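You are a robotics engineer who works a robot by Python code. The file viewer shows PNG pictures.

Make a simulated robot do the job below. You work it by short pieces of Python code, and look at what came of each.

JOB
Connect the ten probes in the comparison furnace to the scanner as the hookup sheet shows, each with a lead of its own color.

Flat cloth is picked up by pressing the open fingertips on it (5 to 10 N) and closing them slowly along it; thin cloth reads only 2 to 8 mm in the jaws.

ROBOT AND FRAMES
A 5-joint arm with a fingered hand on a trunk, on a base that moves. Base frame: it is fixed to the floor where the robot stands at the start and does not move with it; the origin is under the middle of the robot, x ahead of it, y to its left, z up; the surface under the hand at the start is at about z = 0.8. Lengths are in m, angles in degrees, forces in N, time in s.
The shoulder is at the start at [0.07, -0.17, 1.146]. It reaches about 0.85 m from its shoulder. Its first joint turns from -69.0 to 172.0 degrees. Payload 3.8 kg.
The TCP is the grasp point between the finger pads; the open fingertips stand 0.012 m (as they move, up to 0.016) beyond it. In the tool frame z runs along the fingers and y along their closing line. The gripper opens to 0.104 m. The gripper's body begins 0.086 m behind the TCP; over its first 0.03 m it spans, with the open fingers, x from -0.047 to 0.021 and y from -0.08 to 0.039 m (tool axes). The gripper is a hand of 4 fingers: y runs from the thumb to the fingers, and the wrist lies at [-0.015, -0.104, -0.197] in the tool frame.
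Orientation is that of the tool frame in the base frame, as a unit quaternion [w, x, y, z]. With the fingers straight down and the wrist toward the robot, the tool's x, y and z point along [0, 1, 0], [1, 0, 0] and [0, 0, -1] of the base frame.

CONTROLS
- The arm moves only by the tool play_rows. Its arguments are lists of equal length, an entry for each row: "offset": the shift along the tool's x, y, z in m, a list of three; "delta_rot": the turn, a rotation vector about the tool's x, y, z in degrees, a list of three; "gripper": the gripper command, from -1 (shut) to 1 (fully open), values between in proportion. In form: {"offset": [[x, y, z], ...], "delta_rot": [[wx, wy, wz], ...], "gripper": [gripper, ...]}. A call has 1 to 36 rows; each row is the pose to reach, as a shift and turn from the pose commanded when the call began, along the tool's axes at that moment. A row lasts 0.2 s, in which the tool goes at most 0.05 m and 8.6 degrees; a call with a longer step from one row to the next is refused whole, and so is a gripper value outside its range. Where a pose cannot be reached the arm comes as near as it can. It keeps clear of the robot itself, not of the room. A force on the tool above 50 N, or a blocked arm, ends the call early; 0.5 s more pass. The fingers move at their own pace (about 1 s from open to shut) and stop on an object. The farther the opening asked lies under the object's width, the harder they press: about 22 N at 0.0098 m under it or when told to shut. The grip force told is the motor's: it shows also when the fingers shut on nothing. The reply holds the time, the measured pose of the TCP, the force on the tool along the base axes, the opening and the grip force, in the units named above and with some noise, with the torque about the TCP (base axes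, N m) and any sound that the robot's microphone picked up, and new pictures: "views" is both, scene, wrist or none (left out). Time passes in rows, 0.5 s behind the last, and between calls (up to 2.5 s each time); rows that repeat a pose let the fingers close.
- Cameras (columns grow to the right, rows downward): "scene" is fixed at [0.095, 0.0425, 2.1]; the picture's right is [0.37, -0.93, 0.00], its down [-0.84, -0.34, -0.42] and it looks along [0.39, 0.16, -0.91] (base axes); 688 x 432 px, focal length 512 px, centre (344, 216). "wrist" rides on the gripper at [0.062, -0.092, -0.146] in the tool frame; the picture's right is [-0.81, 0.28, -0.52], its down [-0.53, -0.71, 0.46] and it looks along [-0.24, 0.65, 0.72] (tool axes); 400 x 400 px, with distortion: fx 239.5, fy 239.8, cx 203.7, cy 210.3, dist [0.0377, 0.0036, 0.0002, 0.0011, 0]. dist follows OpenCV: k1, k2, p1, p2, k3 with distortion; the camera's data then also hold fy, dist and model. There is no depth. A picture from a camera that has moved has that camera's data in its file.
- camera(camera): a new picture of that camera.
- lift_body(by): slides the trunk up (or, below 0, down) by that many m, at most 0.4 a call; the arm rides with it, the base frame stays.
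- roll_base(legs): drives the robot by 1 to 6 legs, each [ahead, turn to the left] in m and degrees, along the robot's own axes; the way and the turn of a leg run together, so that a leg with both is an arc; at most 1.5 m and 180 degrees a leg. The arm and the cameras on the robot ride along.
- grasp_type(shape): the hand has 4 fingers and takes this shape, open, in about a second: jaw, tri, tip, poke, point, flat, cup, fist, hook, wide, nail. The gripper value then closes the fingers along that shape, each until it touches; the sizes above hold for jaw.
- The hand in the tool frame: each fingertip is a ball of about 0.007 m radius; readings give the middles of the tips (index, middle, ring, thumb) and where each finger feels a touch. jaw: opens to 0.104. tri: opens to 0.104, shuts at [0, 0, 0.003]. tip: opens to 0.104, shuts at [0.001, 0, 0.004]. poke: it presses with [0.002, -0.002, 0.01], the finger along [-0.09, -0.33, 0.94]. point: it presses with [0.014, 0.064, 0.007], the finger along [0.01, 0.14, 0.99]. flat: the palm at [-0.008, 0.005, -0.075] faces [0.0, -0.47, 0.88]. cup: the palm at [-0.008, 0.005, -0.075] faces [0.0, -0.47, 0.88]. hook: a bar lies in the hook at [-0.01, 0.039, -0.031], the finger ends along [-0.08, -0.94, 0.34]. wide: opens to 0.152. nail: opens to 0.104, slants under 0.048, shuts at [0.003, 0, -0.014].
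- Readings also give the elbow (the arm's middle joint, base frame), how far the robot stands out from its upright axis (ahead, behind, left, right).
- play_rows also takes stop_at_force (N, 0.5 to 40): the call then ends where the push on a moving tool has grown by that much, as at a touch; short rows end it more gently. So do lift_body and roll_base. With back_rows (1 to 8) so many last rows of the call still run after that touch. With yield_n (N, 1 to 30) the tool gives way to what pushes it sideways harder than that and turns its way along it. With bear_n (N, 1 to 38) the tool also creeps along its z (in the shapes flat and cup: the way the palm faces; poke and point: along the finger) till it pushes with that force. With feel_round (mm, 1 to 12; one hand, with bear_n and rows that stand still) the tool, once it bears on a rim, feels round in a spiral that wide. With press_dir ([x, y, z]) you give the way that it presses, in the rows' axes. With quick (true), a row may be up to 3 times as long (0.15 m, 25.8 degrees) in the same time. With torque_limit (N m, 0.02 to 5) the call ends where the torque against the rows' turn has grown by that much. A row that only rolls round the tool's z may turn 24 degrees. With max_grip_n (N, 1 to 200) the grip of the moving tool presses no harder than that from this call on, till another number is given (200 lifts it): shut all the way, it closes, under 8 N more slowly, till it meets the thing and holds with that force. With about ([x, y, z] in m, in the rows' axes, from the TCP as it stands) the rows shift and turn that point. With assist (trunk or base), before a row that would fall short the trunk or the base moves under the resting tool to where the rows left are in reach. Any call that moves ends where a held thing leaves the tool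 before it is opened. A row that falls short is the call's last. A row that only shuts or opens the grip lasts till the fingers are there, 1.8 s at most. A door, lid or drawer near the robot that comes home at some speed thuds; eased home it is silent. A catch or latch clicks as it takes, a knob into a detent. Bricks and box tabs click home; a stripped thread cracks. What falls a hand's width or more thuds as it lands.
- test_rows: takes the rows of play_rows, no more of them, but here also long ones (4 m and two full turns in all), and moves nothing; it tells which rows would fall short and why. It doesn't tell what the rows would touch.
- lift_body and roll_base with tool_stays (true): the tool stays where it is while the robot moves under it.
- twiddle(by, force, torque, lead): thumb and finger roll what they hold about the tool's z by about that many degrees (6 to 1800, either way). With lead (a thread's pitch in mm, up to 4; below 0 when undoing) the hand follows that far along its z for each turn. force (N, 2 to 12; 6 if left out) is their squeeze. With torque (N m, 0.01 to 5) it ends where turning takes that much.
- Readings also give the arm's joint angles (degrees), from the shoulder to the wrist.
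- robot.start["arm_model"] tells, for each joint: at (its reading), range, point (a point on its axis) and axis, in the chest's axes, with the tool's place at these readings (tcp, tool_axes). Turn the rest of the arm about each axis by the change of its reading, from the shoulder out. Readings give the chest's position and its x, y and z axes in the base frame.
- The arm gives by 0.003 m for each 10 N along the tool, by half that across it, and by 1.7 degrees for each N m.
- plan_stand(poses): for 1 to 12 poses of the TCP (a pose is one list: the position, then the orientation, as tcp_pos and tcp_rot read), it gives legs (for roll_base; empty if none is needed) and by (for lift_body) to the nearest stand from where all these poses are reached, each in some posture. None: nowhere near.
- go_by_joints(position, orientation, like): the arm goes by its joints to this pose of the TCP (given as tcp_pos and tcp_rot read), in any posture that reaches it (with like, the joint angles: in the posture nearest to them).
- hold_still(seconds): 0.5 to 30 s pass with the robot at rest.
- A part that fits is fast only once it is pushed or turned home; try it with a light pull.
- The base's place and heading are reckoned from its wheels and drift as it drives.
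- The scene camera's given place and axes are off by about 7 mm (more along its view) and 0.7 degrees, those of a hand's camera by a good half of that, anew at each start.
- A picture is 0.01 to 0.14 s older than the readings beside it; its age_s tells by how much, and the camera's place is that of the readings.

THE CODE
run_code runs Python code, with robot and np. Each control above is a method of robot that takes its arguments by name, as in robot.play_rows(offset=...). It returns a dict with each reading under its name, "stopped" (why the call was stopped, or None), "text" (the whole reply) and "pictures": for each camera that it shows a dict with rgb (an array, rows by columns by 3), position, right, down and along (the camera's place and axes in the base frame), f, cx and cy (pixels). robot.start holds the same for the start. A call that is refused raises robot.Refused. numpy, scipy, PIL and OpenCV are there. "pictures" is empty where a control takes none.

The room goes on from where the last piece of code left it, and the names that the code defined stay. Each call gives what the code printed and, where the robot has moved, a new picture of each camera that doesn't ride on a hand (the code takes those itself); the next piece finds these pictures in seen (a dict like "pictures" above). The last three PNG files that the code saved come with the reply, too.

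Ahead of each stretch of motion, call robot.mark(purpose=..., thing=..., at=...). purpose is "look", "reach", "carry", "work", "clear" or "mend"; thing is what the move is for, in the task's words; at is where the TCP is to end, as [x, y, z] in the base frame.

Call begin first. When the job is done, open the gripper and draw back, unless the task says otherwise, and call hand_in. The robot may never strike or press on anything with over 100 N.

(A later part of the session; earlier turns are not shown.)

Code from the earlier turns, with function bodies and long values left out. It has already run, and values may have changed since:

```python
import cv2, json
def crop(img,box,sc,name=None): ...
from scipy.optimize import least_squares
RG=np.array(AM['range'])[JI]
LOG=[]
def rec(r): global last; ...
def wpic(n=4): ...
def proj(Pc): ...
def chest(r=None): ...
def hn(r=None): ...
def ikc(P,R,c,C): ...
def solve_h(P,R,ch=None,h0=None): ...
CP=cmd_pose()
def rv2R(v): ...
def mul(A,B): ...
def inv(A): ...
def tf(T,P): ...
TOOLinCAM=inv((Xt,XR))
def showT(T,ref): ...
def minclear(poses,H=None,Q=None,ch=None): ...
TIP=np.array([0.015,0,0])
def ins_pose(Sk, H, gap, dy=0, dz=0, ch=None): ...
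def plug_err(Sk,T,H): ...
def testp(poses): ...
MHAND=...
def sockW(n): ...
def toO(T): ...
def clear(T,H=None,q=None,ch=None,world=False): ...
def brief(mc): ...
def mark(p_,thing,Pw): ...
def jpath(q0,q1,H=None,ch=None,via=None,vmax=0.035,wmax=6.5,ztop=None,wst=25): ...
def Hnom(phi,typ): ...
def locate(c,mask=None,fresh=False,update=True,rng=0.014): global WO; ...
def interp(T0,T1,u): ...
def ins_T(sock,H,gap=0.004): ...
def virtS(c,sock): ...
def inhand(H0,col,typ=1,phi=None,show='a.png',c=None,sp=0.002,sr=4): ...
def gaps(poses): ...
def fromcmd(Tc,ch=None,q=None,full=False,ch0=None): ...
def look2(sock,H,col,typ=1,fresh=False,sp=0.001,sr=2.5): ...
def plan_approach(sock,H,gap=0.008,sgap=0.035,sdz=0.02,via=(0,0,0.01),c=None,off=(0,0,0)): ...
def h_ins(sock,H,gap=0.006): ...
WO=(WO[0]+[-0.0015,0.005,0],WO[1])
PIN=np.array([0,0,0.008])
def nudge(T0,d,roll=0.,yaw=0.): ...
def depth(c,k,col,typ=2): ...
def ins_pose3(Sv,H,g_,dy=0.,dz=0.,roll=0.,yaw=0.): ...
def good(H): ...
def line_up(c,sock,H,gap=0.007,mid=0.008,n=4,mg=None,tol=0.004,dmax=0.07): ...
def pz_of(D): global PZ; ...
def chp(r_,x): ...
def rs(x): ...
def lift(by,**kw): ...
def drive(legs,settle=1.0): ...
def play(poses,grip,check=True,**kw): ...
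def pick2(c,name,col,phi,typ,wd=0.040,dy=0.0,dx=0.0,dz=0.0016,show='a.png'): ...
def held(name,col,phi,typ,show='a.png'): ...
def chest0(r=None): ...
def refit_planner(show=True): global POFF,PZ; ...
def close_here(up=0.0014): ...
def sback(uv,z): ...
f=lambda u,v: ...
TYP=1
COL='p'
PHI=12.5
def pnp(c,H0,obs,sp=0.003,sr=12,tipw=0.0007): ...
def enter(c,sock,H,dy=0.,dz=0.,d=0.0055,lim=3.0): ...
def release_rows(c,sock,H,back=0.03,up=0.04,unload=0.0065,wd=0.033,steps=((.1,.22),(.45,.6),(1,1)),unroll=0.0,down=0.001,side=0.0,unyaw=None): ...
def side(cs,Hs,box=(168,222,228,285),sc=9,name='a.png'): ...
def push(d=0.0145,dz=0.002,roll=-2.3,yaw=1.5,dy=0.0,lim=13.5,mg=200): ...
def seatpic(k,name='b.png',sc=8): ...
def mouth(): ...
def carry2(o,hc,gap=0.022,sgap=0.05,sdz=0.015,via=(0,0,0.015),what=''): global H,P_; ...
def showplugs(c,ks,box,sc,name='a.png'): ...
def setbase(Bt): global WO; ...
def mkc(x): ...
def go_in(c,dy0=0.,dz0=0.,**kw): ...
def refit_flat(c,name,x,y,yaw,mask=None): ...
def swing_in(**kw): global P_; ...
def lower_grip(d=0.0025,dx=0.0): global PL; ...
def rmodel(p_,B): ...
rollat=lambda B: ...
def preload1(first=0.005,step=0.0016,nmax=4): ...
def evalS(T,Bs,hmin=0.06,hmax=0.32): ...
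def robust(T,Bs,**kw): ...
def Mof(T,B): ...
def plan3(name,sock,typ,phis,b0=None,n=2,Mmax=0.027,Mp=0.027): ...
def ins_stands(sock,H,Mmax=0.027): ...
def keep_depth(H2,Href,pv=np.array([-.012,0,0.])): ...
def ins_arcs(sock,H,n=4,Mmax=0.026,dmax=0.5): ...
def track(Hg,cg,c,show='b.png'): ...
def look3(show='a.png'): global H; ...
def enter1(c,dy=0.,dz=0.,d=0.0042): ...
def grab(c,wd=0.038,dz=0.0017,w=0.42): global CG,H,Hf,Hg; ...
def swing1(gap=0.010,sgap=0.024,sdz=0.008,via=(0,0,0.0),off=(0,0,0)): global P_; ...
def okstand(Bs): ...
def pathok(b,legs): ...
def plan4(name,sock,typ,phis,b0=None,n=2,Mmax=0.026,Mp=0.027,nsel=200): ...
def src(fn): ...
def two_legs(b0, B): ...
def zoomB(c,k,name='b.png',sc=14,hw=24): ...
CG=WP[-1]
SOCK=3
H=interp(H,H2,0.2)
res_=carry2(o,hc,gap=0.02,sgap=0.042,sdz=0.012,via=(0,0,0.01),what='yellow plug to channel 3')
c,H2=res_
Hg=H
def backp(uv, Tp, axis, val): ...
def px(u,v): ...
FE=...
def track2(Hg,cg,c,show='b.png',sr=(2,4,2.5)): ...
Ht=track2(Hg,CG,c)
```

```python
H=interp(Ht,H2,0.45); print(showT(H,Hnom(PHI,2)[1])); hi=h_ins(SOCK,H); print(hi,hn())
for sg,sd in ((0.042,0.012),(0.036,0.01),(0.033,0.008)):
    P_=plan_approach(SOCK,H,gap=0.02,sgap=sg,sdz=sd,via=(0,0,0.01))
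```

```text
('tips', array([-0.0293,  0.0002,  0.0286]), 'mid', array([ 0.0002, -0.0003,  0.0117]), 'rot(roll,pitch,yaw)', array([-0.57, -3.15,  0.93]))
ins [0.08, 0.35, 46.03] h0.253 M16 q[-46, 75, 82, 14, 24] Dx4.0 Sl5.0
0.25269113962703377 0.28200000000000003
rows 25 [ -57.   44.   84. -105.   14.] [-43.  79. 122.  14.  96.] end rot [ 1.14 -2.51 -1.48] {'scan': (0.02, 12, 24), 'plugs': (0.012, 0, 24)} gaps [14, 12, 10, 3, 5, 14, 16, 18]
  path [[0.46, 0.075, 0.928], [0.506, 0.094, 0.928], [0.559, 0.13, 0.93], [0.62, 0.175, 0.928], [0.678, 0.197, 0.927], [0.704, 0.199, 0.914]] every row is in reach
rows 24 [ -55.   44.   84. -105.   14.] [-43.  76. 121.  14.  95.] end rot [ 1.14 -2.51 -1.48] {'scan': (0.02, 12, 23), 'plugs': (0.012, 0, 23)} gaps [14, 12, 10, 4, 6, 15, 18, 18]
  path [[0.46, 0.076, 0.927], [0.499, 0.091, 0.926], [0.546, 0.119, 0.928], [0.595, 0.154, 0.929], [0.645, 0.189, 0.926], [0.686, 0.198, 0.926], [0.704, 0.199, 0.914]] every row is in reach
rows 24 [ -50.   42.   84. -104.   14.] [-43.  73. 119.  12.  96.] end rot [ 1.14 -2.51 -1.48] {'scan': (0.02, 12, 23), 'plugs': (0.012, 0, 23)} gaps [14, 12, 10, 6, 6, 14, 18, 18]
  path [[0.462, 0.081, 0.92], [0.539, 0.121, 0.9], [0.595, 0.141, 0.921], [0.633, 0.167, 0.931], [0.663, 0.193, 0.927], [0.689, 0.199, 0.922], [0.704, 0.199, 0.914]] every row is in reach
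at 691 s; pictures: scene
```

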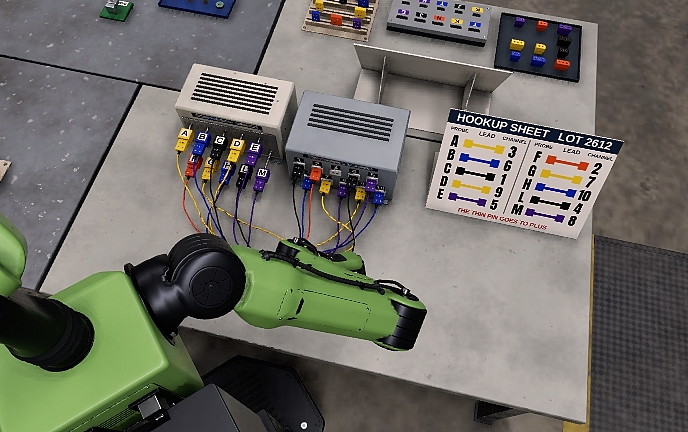

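```python
S=toO(sockW(SOCK)); up=chest()[1][:,2]
for d,g_ in ((0.022,0.016),(0.026,0.016),(0.026,0.014),(0.03,0.014)):
    S2=(S[0]+up*d,S[1]); Te=ins_pose(S2,H,g_); qe=ikc(*Te,*chest())[0]; print(d,g_,plug_err(S2,Te,H)[1],qe.round(0),brief(clear(Te,H)))
d,g_=0.024,0.016
S2=(S[0]+up*d,S[1]); Te=ins_pose(S2,H,g_); qe=ikc(*Te,*chest())[0]; q0=fromcmd(CP,full=True)[1]
Q,P_=jpath(q0,qe,H,via=np.array([0,0,0.008])); P_[-1]=Te
print(len(Q),Q.min(0).round(0),Q.max(0).round(0),brief(minclear(P_,H,Q)),gaps(P_),testp(P_))
for T,q in list(zip(P_,Q))[::2]+[(P_[-1],Q[-1])]: print(tf(WO,T[0]).round(3),tf(WO,tf(mul(T,H),TIP)).round(3),q.round(0),brief(clear(T,H)))
```

```text
0.022 0.016 [-1.98  3.82  2.73] [-50.  78.  85.  14.  25.] {'scan': (0.015, 13), 'plugs': (0.022, 1)}
0.026 0.016 [-3.12  5.2   4.98] [-52.  81.  84.  17.  27.] {'scan': (0.015, 13), 'plugs': (0.026, 1)}
0.026 0.014 [-2.64  4.81  4.13] [-51.  80.  84.  16.  27.] {'scan': (0.013, 13), 'plugs': (0.026, 1)}
0.03 0.014 [-2.56  4.39  8.63] [-52.  81.  82.  21.  24.] {'scan': (0.013, 13), 'plugs': (0.028, 1)}
23 [ -56.   44.   85. -105.   26.] [-49.  79. 121.  15.  96.] {'scan': (0.015, 13, 22), 'plugs': (0.02, 13, 18)} [14, 13, 11, 8, 4, 4, 10, 17, 18] every row is in reach
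[0.461 0.075 0.928] [0.438 0.043 0.92 ] [ -49.   44.  120. -105.   96.] {}
[0.481 0.079 0.928] [0.463 0.043 0.92 ] [-50.  48. 121. -98.  90.] {}
[0.503 0.088 0.929] [0.493 0.049 0.92 ] [-52.  52. 121. -90.  83.] {}
[0.525 0.099 0.929] [0.523 0.059 0.921] [-54.  57. 121. -82.  76.] {}
[0.547 0.114 0.93 ] [0.554 0.074 0.921] [-55.  61. 120. -74.  70.] {}
[0.57 0.13 0.93] [0.584 0.093 0.92 ] [-56.  66. 119. -66.  63.] {}
[0.594 0.149 0.929] [0.616 0.116 0.919] [-56.  70. 116. -56.  57.] {}
[0.619 0.167 0.928] [0.647 0.14  0.916] [-56.  74. 113. -44.  50.] {}
[0.646 0.184 0.927] [0.679 0.164 0.914] [-55.  77. 107. -31.  44.] {'plugs': (0.038, 12)}
[0.674 0.195 0.928] [0.71  0.184 0.914] [-54.  79. 100. -14.  37.] {'scan': (0.053, 12), 'plugs': (0.02, 13)}
[0.699 0.198 0.935] [0.738 0.195 0.921] [-52.  79.  90.   5.  30.] {'scan': (0.026, 12), 'plugs': (0.022, 0)}
[0.71  0.195 0.942] [0.749 0.197 0.929] [-51.  79.  85.  15.  26.] {'scan': (0.015, 13), 'plugs': (0.024, 1)}
[0.71  0.195 0.942] [0.749 0.197 0.929] [-51.  79.  85.  15.  26.] {'scan': (0.015, 13), 'plugs': (0.024, 1)}
at 691 s; pictures: scene
```

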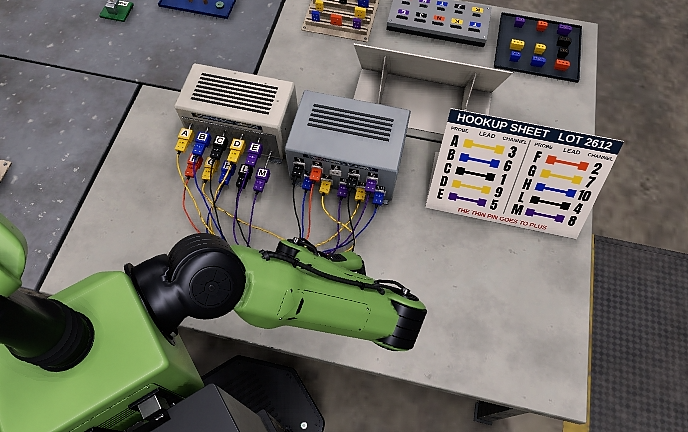

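```python
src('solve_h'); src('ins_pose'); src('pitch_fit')
for nm,H_ in (('Hg',Hg),('H',H)):
    for fg in (0.035,0.031,0.021,0.015,0.006,0.0):
        print(nm,fg,[(round(float(s_[0]),3),s_[1].round(0).tolist()) for s_ in solve_h(*mul((tf(S,[-fg,0,0]),S[1]),inv(H_))) if np.all(s_[1]>RG[:,0]) and np.all(s_[1]<RG[:,1])])
```

```text
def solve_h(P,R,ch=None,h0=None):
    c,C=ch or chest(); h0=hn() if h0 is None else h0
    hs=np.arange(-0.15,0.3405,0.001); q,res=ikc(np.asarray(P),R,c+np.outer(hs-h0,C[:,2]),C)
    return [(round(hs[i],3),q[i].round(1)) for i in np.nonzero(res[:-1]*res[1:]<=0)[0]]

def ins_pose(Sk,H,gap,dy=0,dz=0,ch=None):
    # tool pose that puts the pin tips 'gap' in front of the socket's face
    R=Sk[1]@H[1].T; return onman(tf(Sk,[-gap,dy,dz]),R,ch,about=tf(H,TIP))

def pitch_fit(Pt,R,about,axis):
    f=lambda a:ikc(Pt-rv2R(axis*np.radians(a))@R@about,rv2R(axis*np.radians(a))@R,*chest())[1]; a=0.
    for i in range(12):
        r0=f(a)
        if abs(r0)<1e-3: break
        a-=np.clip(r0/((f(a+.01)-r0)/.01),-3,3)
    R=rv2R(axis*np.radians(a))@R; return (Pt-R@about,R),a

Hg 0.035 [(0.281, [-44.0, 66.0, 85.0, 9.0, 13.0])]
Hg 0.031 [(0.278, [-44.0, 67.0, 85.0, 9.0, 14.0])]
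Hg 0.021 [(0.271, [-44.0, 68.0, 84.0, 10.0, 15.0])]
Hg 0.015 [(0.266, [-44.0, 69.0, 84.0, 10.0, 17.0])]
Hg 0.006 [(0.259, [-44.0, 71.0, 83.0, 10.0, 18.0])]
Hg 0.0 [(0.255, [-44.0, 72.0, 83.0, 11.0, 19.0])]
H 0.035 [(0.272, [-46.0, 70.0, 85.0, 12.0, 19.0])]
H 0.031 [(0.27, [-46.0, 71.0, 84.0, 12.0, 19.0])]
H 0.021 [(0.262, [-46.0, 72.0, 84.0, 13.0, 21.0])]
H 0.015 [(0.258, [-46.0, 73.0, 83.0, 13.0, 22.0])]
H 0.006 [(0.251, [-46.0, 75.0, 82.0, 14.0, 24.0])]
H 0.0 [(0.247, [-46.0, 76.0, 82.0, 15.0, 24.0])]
at 691 s; pictures: none, as the robot has not moved
```

```python
d,g_=0.017,0.016
S2=(S[0]+up*d,S[1]); Te=ins_pose3(S2,H,g_)[0]; qe=ikc(*Te,*chest())[0]; q0=fromcmd(CP,full=True)[1]
Q,P_=jpath(q0,qe,H,via=np.array([0,0,0.01])); P_[-1]=Te
print(plug_err(S2,Te,H)[1],len(Q),Q.min(0).round(0),Q.max(0).round(0),brief(minclear(P_,H,Q)),gaps(P_),testp(P_))
for T,q in list(zip(P_,Q))[-9:]: print(tf(WO,T[0]).round(3),tf(WO,tf(mul(T,H),TIP)).round(3),q.round(0),brief(clear(T,H)))
if testp(P_).startswith('every') and Q[:,1].max()<79 and min(v[0] for v in minclear(P_,H,Q).values())>0.012:
    r=play(P_,-1); print('grip',r['finger_force'])
    c,H2=look2(SOCK,H,COL,TYP,fresh=True); Ht=track2(Hg,CG,c); crop(c['rgb'],(0,0,400,400),2,'c.png')
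```

```text
[0.  2.9 0. ] 23 [ -56.   44.   85. -105.   24.] [-48.  77. 120.  13.  95.] {'scan': (0.016, 12, 22), 'plugs': (0.018, 0, 21)} [14, 13, 12, 9, 5, 3, 8, 16, 17] every row is in reach
[0.61  0.158 0.93 ] [0.638 0.131 0.921] [-56.  72. 115. -49.  47.] {}
[0.621 0.167 0.929] [0.652 0.142 0.919] [-56.  74. 113. -43.  44.] {}
[0.633 0.175 0.928] [0.667 0.155 0.917] [-56.  76. 110. -37.  40.] {'plugs': (0.049, 12)}
[0.647 0.183 0.926] [0.683 0.167 0.915] [-56.  77. 107. -29.  37.] {'plugs': (0.036, 12)}
[0.663 0.191 0.925] [0.7   0.178 0.913] [-55.  77. 102. -20.  34.] {'plugs': (0.024, 13)}
[0.68  0.196 0.926] [0.718 0.188 0.913] [-53.  77.  97.  -9.  30.] {'scan': (0.046, 12), 'plugs': (0.021, 13)}
[0.696 0.198 0.929] [0.735 0.194 0.916] [-50.  76.  91.   2.  27.] {'scan': (0.029, 12), 'plugs': (0.02, 0)}
[0.705 0.198 0.932] [0.744 0.196 0.92 ] [-49.  75.  87.  10.  25.] {'scan': (0.02, 12), 'plugs': (0.018, 0)}
[0.71  0.197 0.934] [0.749 0.197 0.922] [-48.  74.  85.  13.  24.] {'scan': (0.016, 12), 'plugs': (0.019, 1)}
t696.4 w0.0227 F [-0.3  0.4 -0.7] q [-48.  74.  85.  13.  24.] h0.282
   at [0.7086 0.1974 0.9334] gap18 err [-0.9 -0.1 -0.8]
grip 18.0
coarse [ 1. -1.  0.] 14.5
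{'ne': 223, 'holes': [], 'mad': 0.31, 'shift': array([-0.2, -0.2,  0.2]), 'rot': array([-0.08,  0.49,  0.12]), 'sd': array([0.41, 0.08, 0.16])}
  WO change at hand [ 0.8 -1.2  0.2] yaw 0.12
in-hand offset [-0.  -0.5 -1.5] rot [ 5.48 -4.64  1.66] {'n': 39, 'ns': 2, 'rms': 0.4} tips in plug frame [[-24.2, 18.1, 4.5], [-24.4, -16.2, 7.9]]
old H pins [-14.6  -0.6  17. ] rot [-0.05  3.16 -0.06]
new H pins [-14.7  -0.5  18.2] rot [6.02 1.61 0.33]
square at end [  5.44 -12.04  -4.44] h [np.float64(0.234)] now 0.282
screw1 [-26.2   5.4   6.4] shift [-1.5   -0.625] cc 0.95
screw2 [-26.6  -6.8   6.4] shift [-1.5   -1.625] cc 0.92
plus [-10.5   6.    6.4] shift [-0.375 -0.625] cc 0.97
K [-11.1  -0.2   6.4] shift [-1.   -3.25] cc 0.68
relief [-36.    0.2  -0.5] shift [-2.375 -0.375] cc 0.94
moved [-0.2  0.8 -1.4] [-1.3 -4.3 -0.2] tips [0.1 0.6 1.6] sd [0.5 0.5 0.5] res [-1.3 -2.2 -0.3  1.9 -0.4 -2.1  1.8  6.1  1.1 -0.8]
at 697 s; pictures: scene, a.png, b.png, c.png
```

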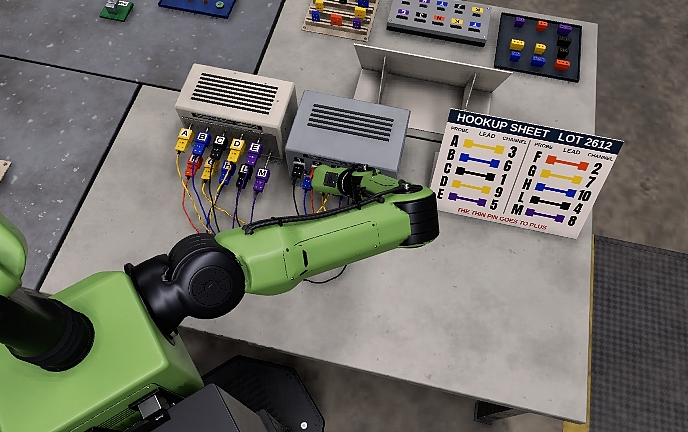

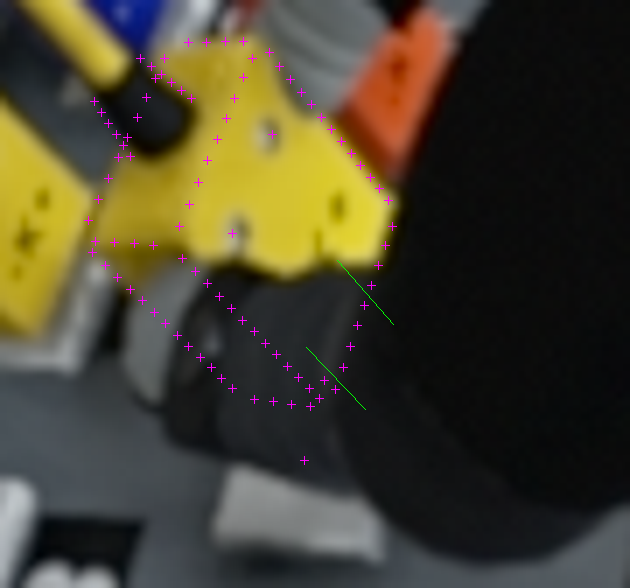

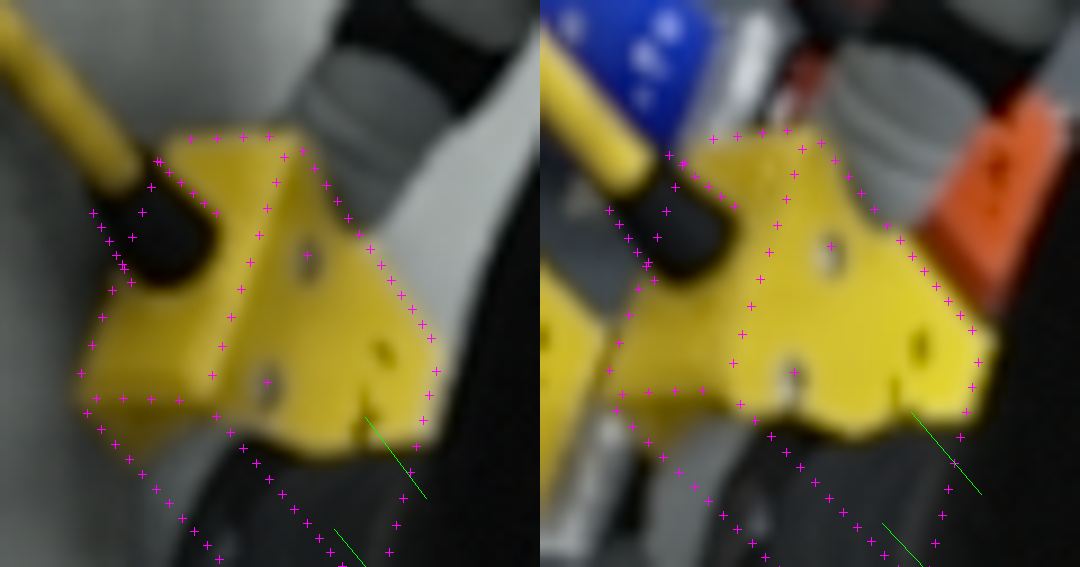

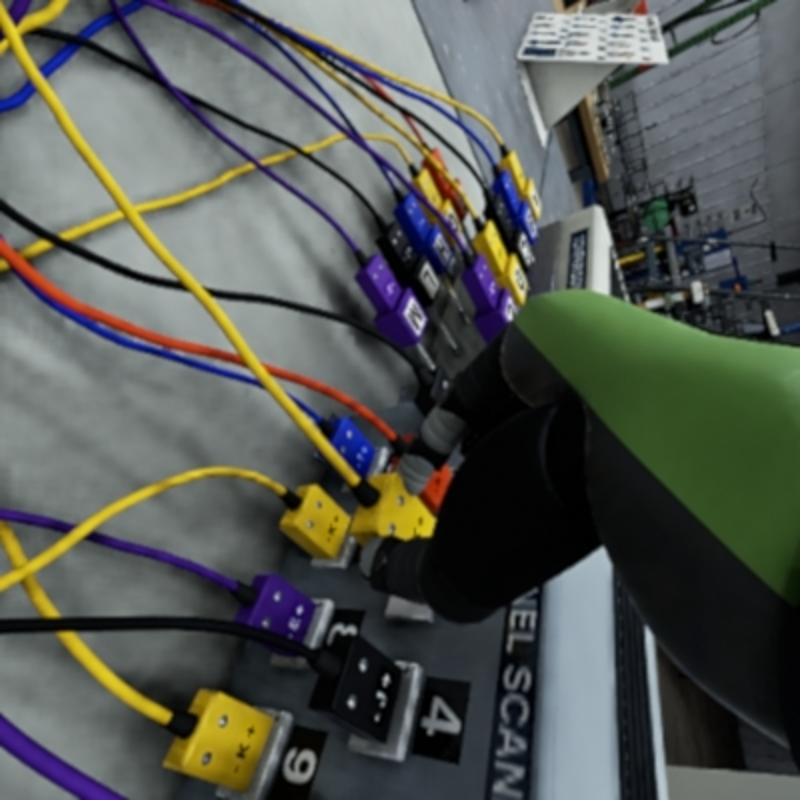

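```python
FE=[f for f in FE if f[0]!='K']
Ht=track2(Hg,CG,c,show=None,sr=(1.2,5,2)); H=interp(H,Ht,0.5); print(showT(H,Hnom(PHI,2)[1]))
Sv=virtS(c,SOCK)
for mid in (0.006,0.009):
    sol=solve_h(*mul((tf(Sv,[-mid,0,0]),Sv[1]),inv(H))); h=[s_[0] for s_ in sol if np.all(s_[1]>RG[:,0]) and np.all(s_[1]<RG[:,1])]; h=min(h,key=lambda x:abs(x-hn())); d=h-hn(); S2=(Sv[0]-chest()[1][:,2]*d,Sv[1])
    for g_ in (0.0055,0.0,-0.006,-0.015,-0.025):
        T1,a=ins_pose3(S2,H,g_); print(mid,h,g_,'pitch %.1f'%a,ikc(*T1,*chest())[0].round(0),gaps([T1]))
```

```text
screw1 [-26.2   5.4   6.4] shift [-1.5   -0.625] cc 0.95
screw2 [-26.6  -6.8   6.4] shift [-1.5   -1.625] cc 0.92
plus [-10.5   6.    6.4] shift [-0.375 -0.625] cc 0.97
relief [-36.    0.2  -0.5] shift [-2.375 -0.375] cc 0.94
moved [-0.4  0.5 -1.2] [-1.5 -5.  -1.2] tips [-0.1 -0.4  2.3] sd [0.5 0.5 0.5] res [-1.  -1.4 -0.4  2.   0.6  0.2  1.1 -0.7]
('tips', array([-0.0296,  0.0002,  0.0282]), 'mid', array([ 0.0001, -0.0003,  0.0117]), 'rot(roll,pitch,yaw)', array([-0.91, -3.95,  0.79]))
0.006 0.251 0.0055 pitch 7.0 [-50.  80.  83.  18.  33.] [19, 19]
0.006 0.251 0.0 pitch 4.4 [-49.  78.  82.  17.  29.] [18, 18]
0.006 0.251 -0.006 pitch 1.3 [-47.  76.  82.  15.  25.] [18, 18]
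0.006 0.251 -0.015 pitch -1.8 [-45.  74.  82.  15.  22.] [18, 18]
0.006 0.251 -0.025 pitch -4.9 [-42.  71.  81.  14.  18.] [18, 18]
0.009 0.253 0.0055 pitch 5.6 [-49.  79.  83.  17.  31.] [18, 18]
0.009 0.253 0.0 pitch 3.1 [-48.  77.  83.  16.  27.] [18, 18]
0.009 0.253 -0.006 pitch 0.3 [-46.  75.  82.  15.  24.] [18, 18]
0.009 0.253 -0.015 pitch -2.6 [-44.  73.  82.  14.  20.] [18, 18]
0.009 0.253 -0.025 pitch -5.7 [-42.  71.  80.  14.  17.] [18, 18]
at 697 s; pictures: none, as the robot has not moved
```

```python
mark('work','yellow plug into channel 3',ins_T(SOCK,H,0.0)[0])
r=line_up(c,SOCK,H,gap=0.005,mid=0.011,n=3)
c,H2=look2(SOCK,H,COL,TYP); Ht=track2(Hg,CG,c,sr=(1.2,5,2)); print(plug_err(sockW(SOCK),mul(c['Tw'],TOOLinCAM),Ht)); crop(c['rgb'],(100,150,300,350),4,'c.png')
```

```text
h 0.255 by -0.027 {'scan': (0.004, 13, 2), 'plugs': (0.02, 1, 0)} end {'scan': (0.005, 13), 'plugs': (0.009, 1)} gaps [17, 18, 18, 18] rot [-0.    4.07 -0.  ] q [-49.  77.  83.  16.  28.]
t697.7 w0.0227 F [-0.   0.6 -1.2] q [-48.  77.  84.  15.  28.] h0.282
   at [0.7195 0.1968 0.9443] gap18 err [-1.5  0.1 -0.8]
t699.6 w0.0227 F [-0.1  0.3 -1. ] q [-48.  77.  83.  16.  28.] h0.255
   at [0.7185 0.1971 0.9192] gap18 err [-1.1  0.3  1.9]
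grip 17.6
{'ne': 209, 'holes': [], 'mad': 0.32, 'shift': array([ 0.8,  0.4, -0. ]), 'rot': array([-0.1 ,  0.23, -0.11]), 'sd': array([0.32, 0.08, 0.13])}
  WO change at hand [ 0.8  0.4 -0. ] yaw -0.11
in-hand offset [ 0.1 -0.3 -1.5] rot [ 2.28 -5.3   2.89] {'n': 39, 'ns': 2, 'rms': 0.32} tips in plug frame [[-23.8, 17.7, 5.5], [-24.8, -16.7, 7.1]]
old H pins [-5.  -0.7  1.2] rot [-0.04  3.64 -0.  ]
new H pins [-5.2  0.5  2.3] rot [3.27 2.26 1.87]
square at end [ 2.91 -5.4  -2.03] h [np.float64(0.233)] now 0.255
screw1 [-26.2   5.4   6.4] shift [-1.75  -0.875] cc 0.94
screw2 [-26.6  -6.8   6.4] shift [-1.75 -1.5 ] cc 0.93
plus [-10.5   6.    6.4] shift [-0.25  -0.625] cc 0.97
relief [-36.    0.2  -0.5] shift [-2.5  -0.25] cc 0.84
moved [-0.4  0.5 -1.3] [-1.3 -5.7 -1. ] tips [-0.1 -0.3  2.7] sd [0.5 0.5 0.5] res [-0.5 -0.2 -0.2  1.5  0.4 -0.2  0.5 -0.9]
(array([-0.0049, -0.0007,  0.0021]), array([-0.2 ,  2.1 ,  0.03]))
at 700 s; pictures: scene, a.png, b.png, c.png
```

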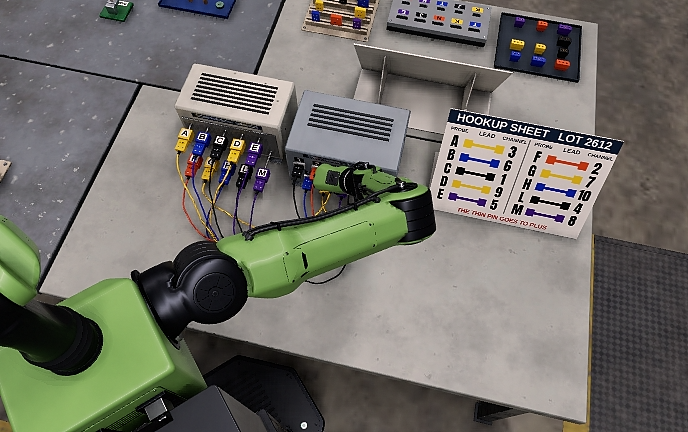

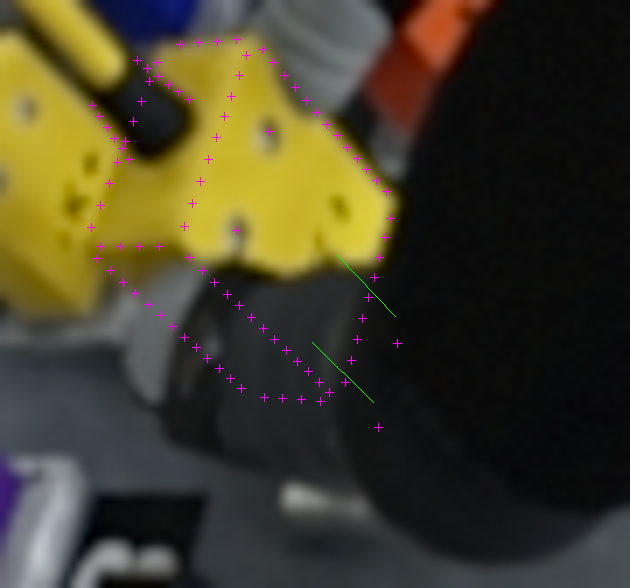

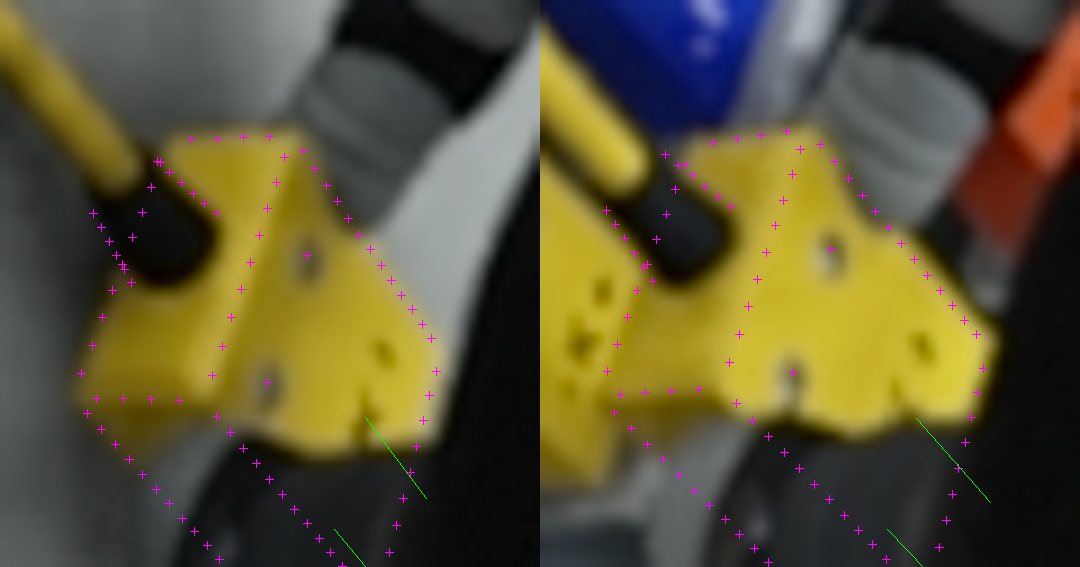

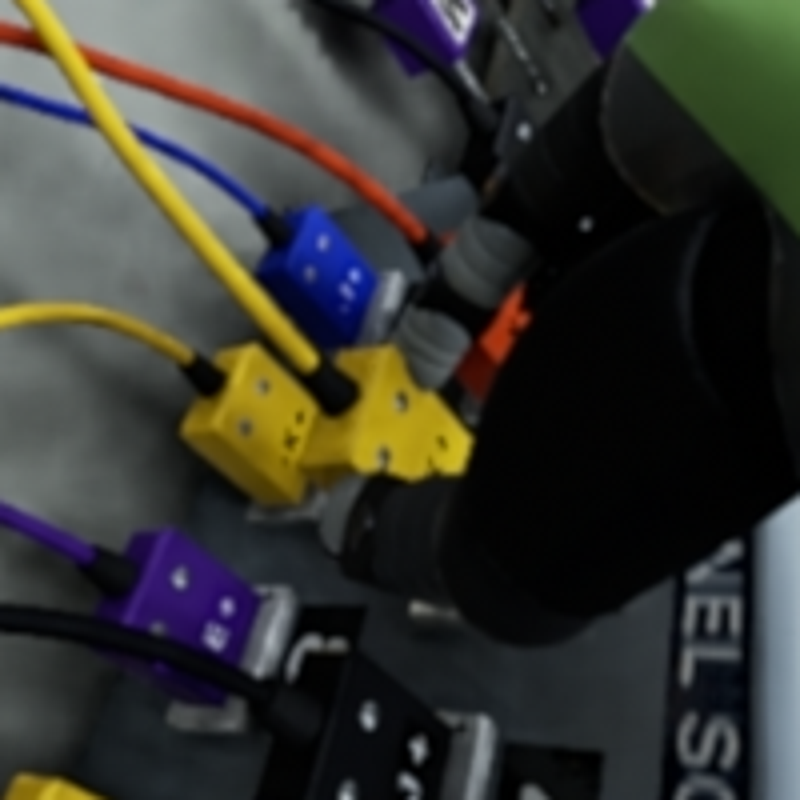

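```python
H=interp(H,interp(Ht,H2,0.25),0.8); print(plug_err(sockW(SOCK),mul(c['Tw'],TOOLinCAM),H))
Sv=virtS(c,SOCK)
P_=[ins_pose3(Sv,H,g_,0.0,0.0003)[0] for g_ in (0.0035,0.0018,0.0003,-0.0013,-0.0029,-0.0045)]
print(gaps(P_),[ikc(*T,*chest())[0].round(0).tolist() for T in (P_[0],P_[-1])])
r=play(P_,-1); mouth()
c=wpic(6); locate(c,MHAND); Ht=track2(Hg,CG,c,sr=(1.2,5,2))
for h_ in (H,Ht): e=plug_err(sockW(SOCK),mul(c['Tw'],TOOLinCAM),h_); print((e[0]*1e3).round(1),e[1])
```

```text
(array([-0.005 , -0.0004,  0.002 ]), array([0.53, 2.44, 0.39]))
[18, 18, 17, 17, 17, 17, 17] [[-48.0, 76.0, 84.0, 13.0, 26.0], [-45.0, 73.0, 83.0, 12.0, 22.0]]
t701.3 w0.0227 F [-2.1 -0.2 -0.7] q [-45.  73.  83.  13.  22.] h0.255
   at [0.7279 0.2    0.914 ] gap18 err [-1.2  1.9 -0.5]
   on plug F [2.1 0.2 0.7] M [-0.04  0.02 -0.01]
{'ne': 186, 'holes': [], 'mad': 0.37, 'shift': array([-0.4, -1. ,  0.4]), 'rot': array([-0.02,  0.46,  0.05]), 'sd': array([0.33, 0.09, 0.12])}
  WO change at hand [-0.4 -1.   0.4] yaw 0.05
screw1 [-26.2   5.4   6.4] shift [-1.875 -0.75 ] cc 0.96
screw2 [-26.6  -6.8   6.4] shift [-1.625 -1.625] cc 0.93
plus [-10.5   6.    6.4] shift [-0.75  -0.375] cc 0.96
relief [-36.    0.2  -0.5] shift [-2.5  -0.75] cc 0.91
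moved [-0.5  0.5 -1.3] [-1.7 -4.4 -1.9] tips [-0.3 -0.9  1.7] sd [0.5 0.5 0.5] res [-0.1 -0.9 -1.   1.3  0.3 -0.1  1.1 -0.1]
[3.9 0.6 0.6] [ 0.35 -2.03 -0.1 ]
[ 3.8 -0.3 -0.3] [-0.83 -1.01 -1.32]
at 701 s; pictures: scene, b.png
```

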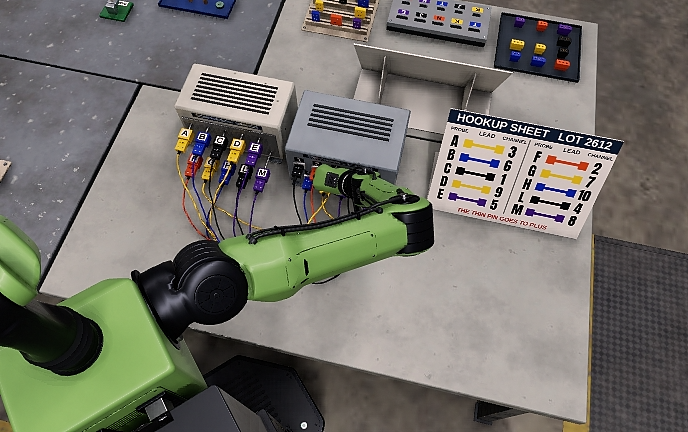

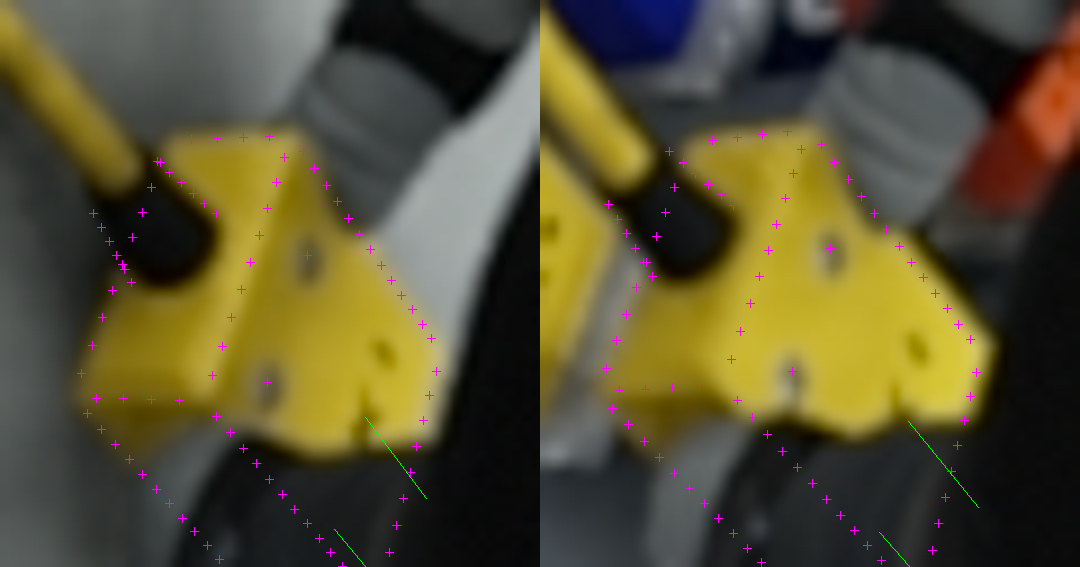

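```python
r=push(d=0.019,dz=0.0002,roll=-3.2,yaw=1.7,dy=-0.003,lim=16); print([l for l in r['text'].split('\n') if 'heard' in l]); mouth(); c=seatpic(SOCK); depth(c,SOCK,COL,TYP)
```

```text
gaps 17
t703.7 STOPPED: stopped in row 9: the force on the tool changed by as much as was asked; the commanded pose now lies on the row's line, as far along as the tool got w0.0252 F [-10.1  -0.7   8.4] q [-42.  70.  83.  10.  13.] h0.254
    stopped in row 9 : the force on the tool changed by as much as was asked; the commanded pose now lies on the row's line, as far along as the tool got
   at [0.7377 0.1983 0.9142] gap17 err [-9.3  3.8  0.3]
   grip 21.1 torque [ 0.09  0.06 -0.03] [0.0046, 0.0169, 0.0032] [0.0046, -0.0172, 0.0015]
[]
   on plug F [10.1  0.9 -8.4] M [-0.1  -0.2   0.01]
{'ne': 183, 'holes': [], 'mad': 0.32, 'shift': array([-0.8,  0.1,  0.3]), 'rot': array([-0.04,  0.28,  0.05]), 'sd': array([0.28, 0.09, 0.08])}
  WO change at hand [-0.8  0.1  0.3] yaw 0.05
tool-based pins [14.7  1.9  5.6] [-2.31 -8.77  2.07]
depth in 3 12.6 mm rms 0.57 n 27
at 704 s; pictures: scene, b.png
```

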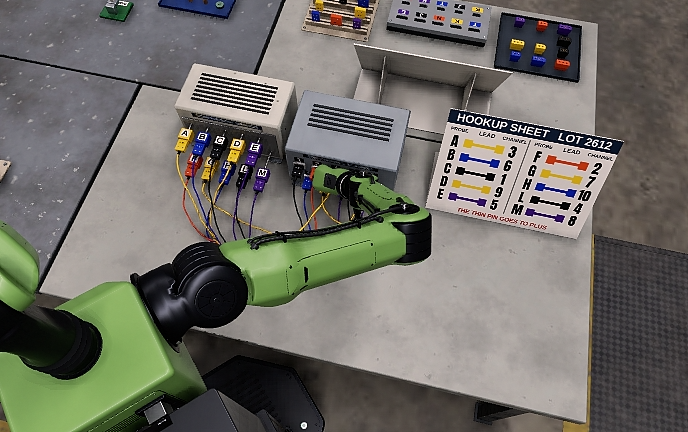

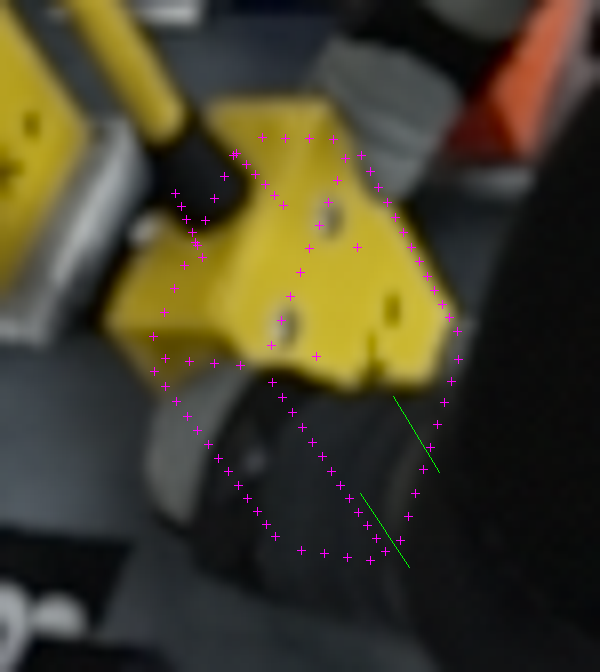

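```python
Tt=mul(c['Tw'],TOOLinCAM); print('sock',sockW(SOCK)[0],'PIN',PIN,tf(Tt,PIN),'tips',tf(Tt,np.array(last['fingertips'])[[0,3]]).round(4))
Ht=track2(Hg,CG,c,sr=(2.5,6,3)); e=plug_err(sockW(SOCK),Tt,Ht); print((e[0]*1e3).round(1),e[1])
H2=inhand(Ht,COL,TYP,c=c,sp=0.002,sr=4,show='a.png'); e=plug_err(sockW(SOCK),Tt,H2); print((e[0]*1e3).round(1),e[1])
T0=fromcmd(CP); print('cmd-real',((tf(WO,tf(T0,PIN))-tf(Tt,PIN))*1e3).round(1),plug_err(toO(sockW(SOCK)),T0,H)[1])
print(last['wrist_force'],last['touch'])
```

```text
sock [0.7643 0.1975 0.905 ] PIN [0.    0.    0.008] [0.7433 0.1985 0.9083] tips [[0.7365 0.2153 0.9088]
 [0.7359 0.1813 0.9114]]
screw1 [-26.2   5.4   6.4] shift [-3.75 -3.75] cc 0.98
screw2 [-26.6  -6.8   6.4] shift [-4. -4.] cc 0.86
plus [-10.5   6.    6.4] shift [-4.   -2.25] cc 0.84
relief [-36.    0.2  -0.5] shift [-3.375 -4.   ] cc 0.72
moved [-2.   1.7 -2.9] [-0.8  0.7 -2.7] tips [-2.1 -0.2 -3.3] sd [0.5 0.5 0.5] res [ 0.4  2.3  0.5 -0.2  0.1 -0.7 -0.5 -0.4]
[13.1  1.5 -0.4] [-2.61 -2.75 -0.15]
in-hand offset [-6.3 -1.6 -1.5] rot [ 4.24  1.95 -0.3 ] {'n': 45, 'ns': 2, 'rms': 0.45} tips in plug frame [[-21.0, 18.7, 3.0], [-21.8, -15.2, 6.9]]
[ 8.5 -0.5  1.2] [ 2.29 -1.67  0.56]
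cmd-real [ 2.  -3.9 -1.5] [-3.17 -9.33  1.66]
[-9.9, -2.3, 8.4] [[0.0056, 0.0126, 0.0031], None, None, [0.0053, -0.0123, 0.0017]]
at 704 s; pictures: b.png, a.png
```

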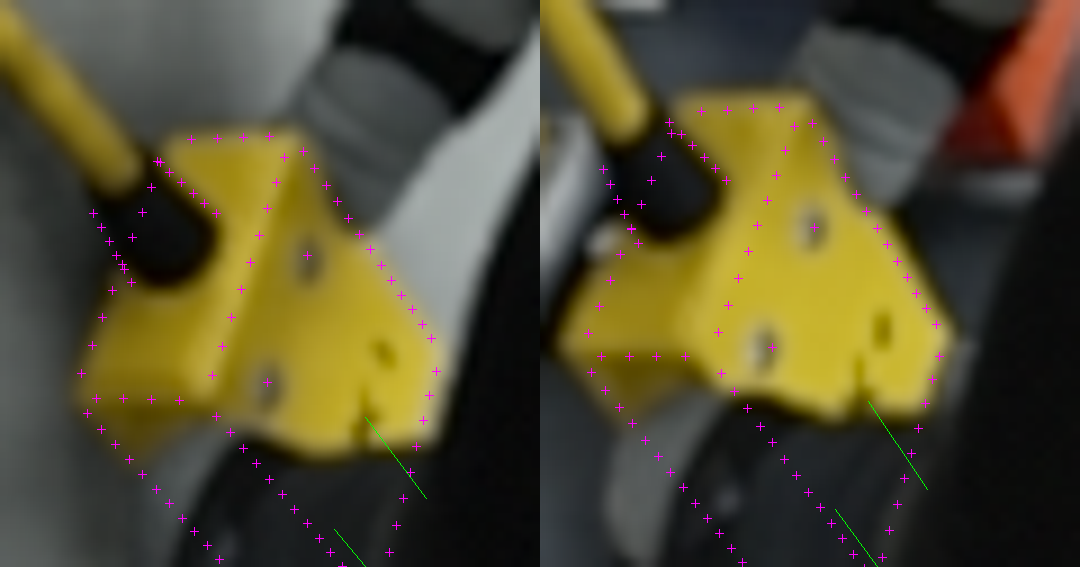

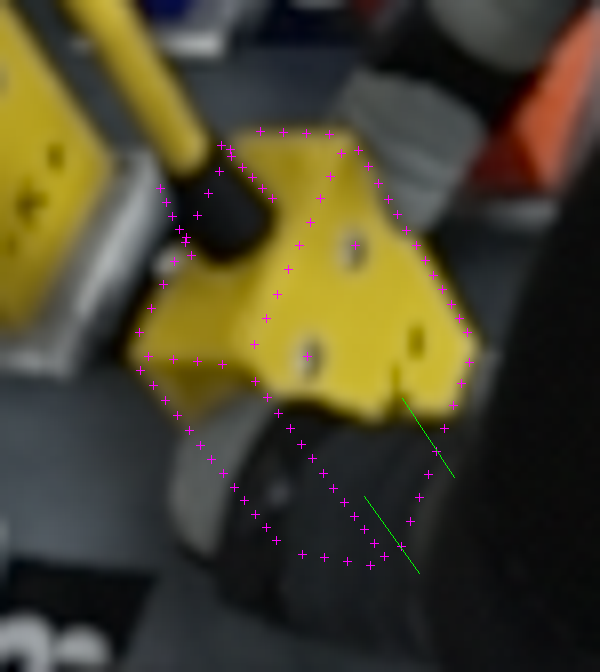

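```python
T0=fromcmd(CP); Ts=[nudge(T0,[0.0005*u,-0.0003*u,0.0032*u],0.5*u,0)[0] for u in (.5,1,1,1)]
r=play(Ts,-1); print(r['finger_force'],r['fingertips'][0],r['fingertips'][3]); mouth(); c=seatpic(SOCK); depth(c,SOCK,COL,TYP)
```

```text
t704.6 w0.0254 F [-12.    0.3   3.5] q [-43.  71.  83.  10.  15.] h0.254
   at [0.7381 0.1986 0.9144] gap18 err [-2.9  4.2 -2. ]
22.5 [0.0046, 0.0169, 0.0032] [0.0061, -0.017, 0.0014]
   on plug F [12.  -0.  -3.5] M [-0.08 -0.1   0.01]
{'ne': 181, 'holes': [], 'mad': 0.28, 'shift': array([-0.7,  0.7,  1. ]), 'rot': array([-0.02,  0.16, -0.09]), 'sd': array([0.26, 0.09, 0.09])}
  WO change at hand [-0.7  0.7  1. ] yaw -0.09
tool-based pins [15.2  1.4  5.9] [-2.21 -7.77  1.6 ]
depth in 3 9.4 mm rms 0.46 n 47
at 705 s; pictures: scene, b.png
```

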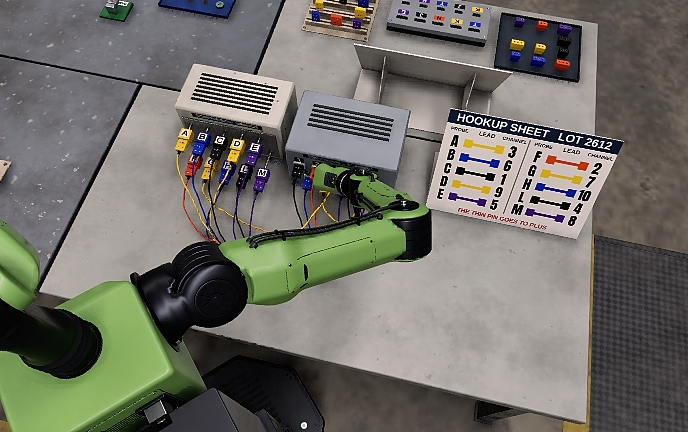

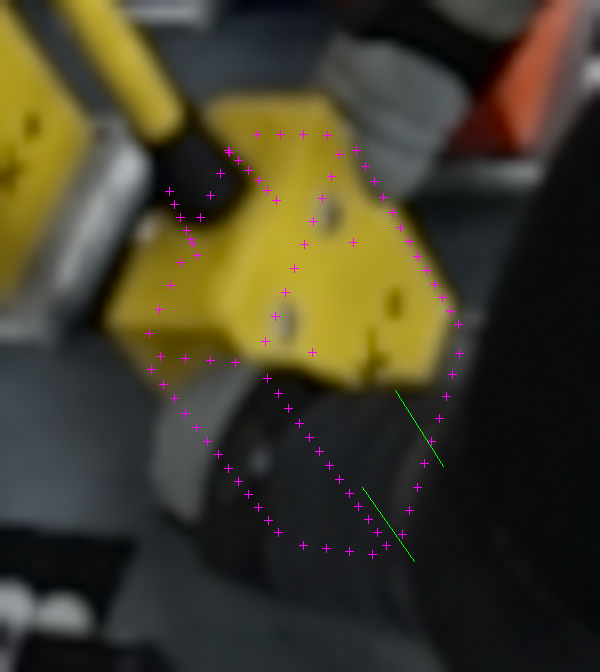

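```python
T0=fromcmd(CP); Ts=[nudge(T0,np.array(p)*1e-3,ro,0)[0] for p,ro in (((0.2,0,1.4),.7),((0.8,0,2.5),1.3),((2.2,0,2.8),1.3),((3.6,0,3.0),1.3),((5,0,3.2),1.3),((5,0,3.2),1.3))]
print(gaps(Ts)); r=play(Ts,-1); print(r['finger_force'],r['fingertips'][0],r['fingertips'][3],[l for l in r['text'].split('\n') if 'heard' in l]); mouth(); c=seatpic(SOCK); depth(c,SOCK,COL,TYP)
```

```text
[17, 18, 18, 18, 18, 18, 18]
t706.0 w0.0255 F [-12.4   1.1  -1.4] q [-43.  72.  82.  12.  16.] h0.254 HEARD snap
   at [0.742  0.1977 0.9177] gap17 err [-4.9  2.4 -0.7]
21.4 [0.0056, 0.0173, 0.0027] [0.0061, -0.017, 0.0014] ['heard: snap']
   on plug F [12.4 -0.9  1.4] M [-0.01  0.06 -0.02]
{'ne': 199, 'holes': [], 'mad': 0.36, 'shift': array([0.3, 0. , 0.2]), 'rot': array([-0.16,  0.19,  0.16]), 'sd': array([0.27, 0.09, 0.09])}
  WO change at hand [0.3 0.  0.2] yaw 0.16
tool-based pins [19.3  1.2  8.1] [-0.91 -7.37  1.61]
depth in 3 13.3 mm rms 0.46 n 44
at 706 s; pictures: scene, b.png
```

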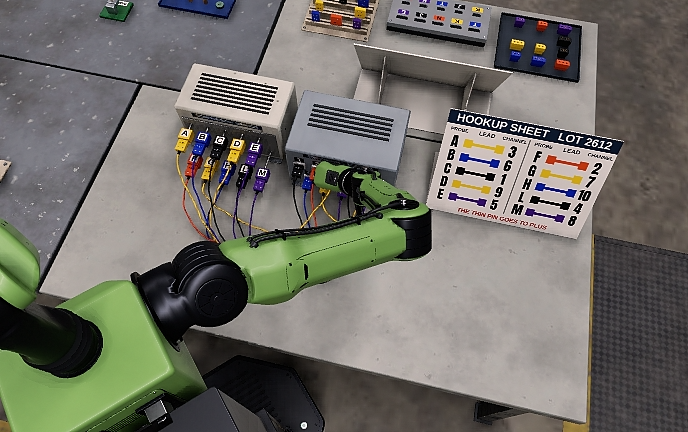

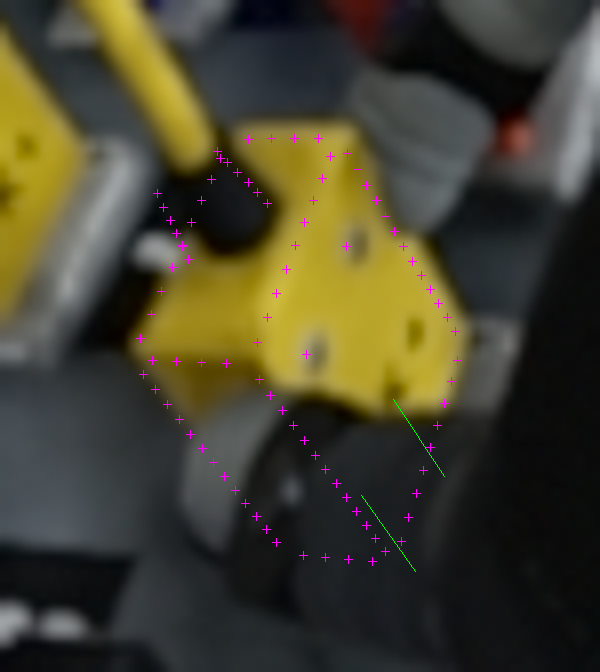

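```python
cprev=c
T0=fromcmd(CP); Ts=[nudge(T0,np.array(p)*1e-3,0,0)[0] for p in ((1.2,0.1,-0.1),(2.4,0.2,-0.2),(2.4,0.2,-0.2),(2.4,0.2,-0.2))]
r=play(Ts,-1); print(r['finger_force'],r['fingertips'][0],r['fingertips'][3],[l for l in r['text'].split('\n') if 'heard' in l]); mouth(); c=seatpic(SOCK); depth(c,SOCK,COL,TYP)
```

```text
t706.8 w0.0255 F [-14.1   0.5  -0.1] q [-42.  71.  82.  12.  15.] h0.254
   at [0.7423 0.1986 0.9164] gap18 err [-6.4  3.6 -2.7]
21.6 [0.0056, 0.0173, 0.0027] [0.0061, -0.017, 0.0014] []
   on plug F [14.1 -0.2  0.1] M [-0.01  0.   -0.02]
{'ne': 193, 'holes': [], 'mad': 0.29, 'shift': array([ 0.6, -0.2,  0.4]), 'rot': array([-0.06,  0.04, -0.13]), 'sd': array([0.24, 0.09, 0.08])}
  WO change at hand [ 0.6 -0.2  0.4] yaw -0.13
tool-based pins [20.3  0.8  8. ] [-0.9  -8.3   1.55]
depth in 3 14.8 mm rms 0.47 n 46
at 707 s; pictures: scene, b.png
```

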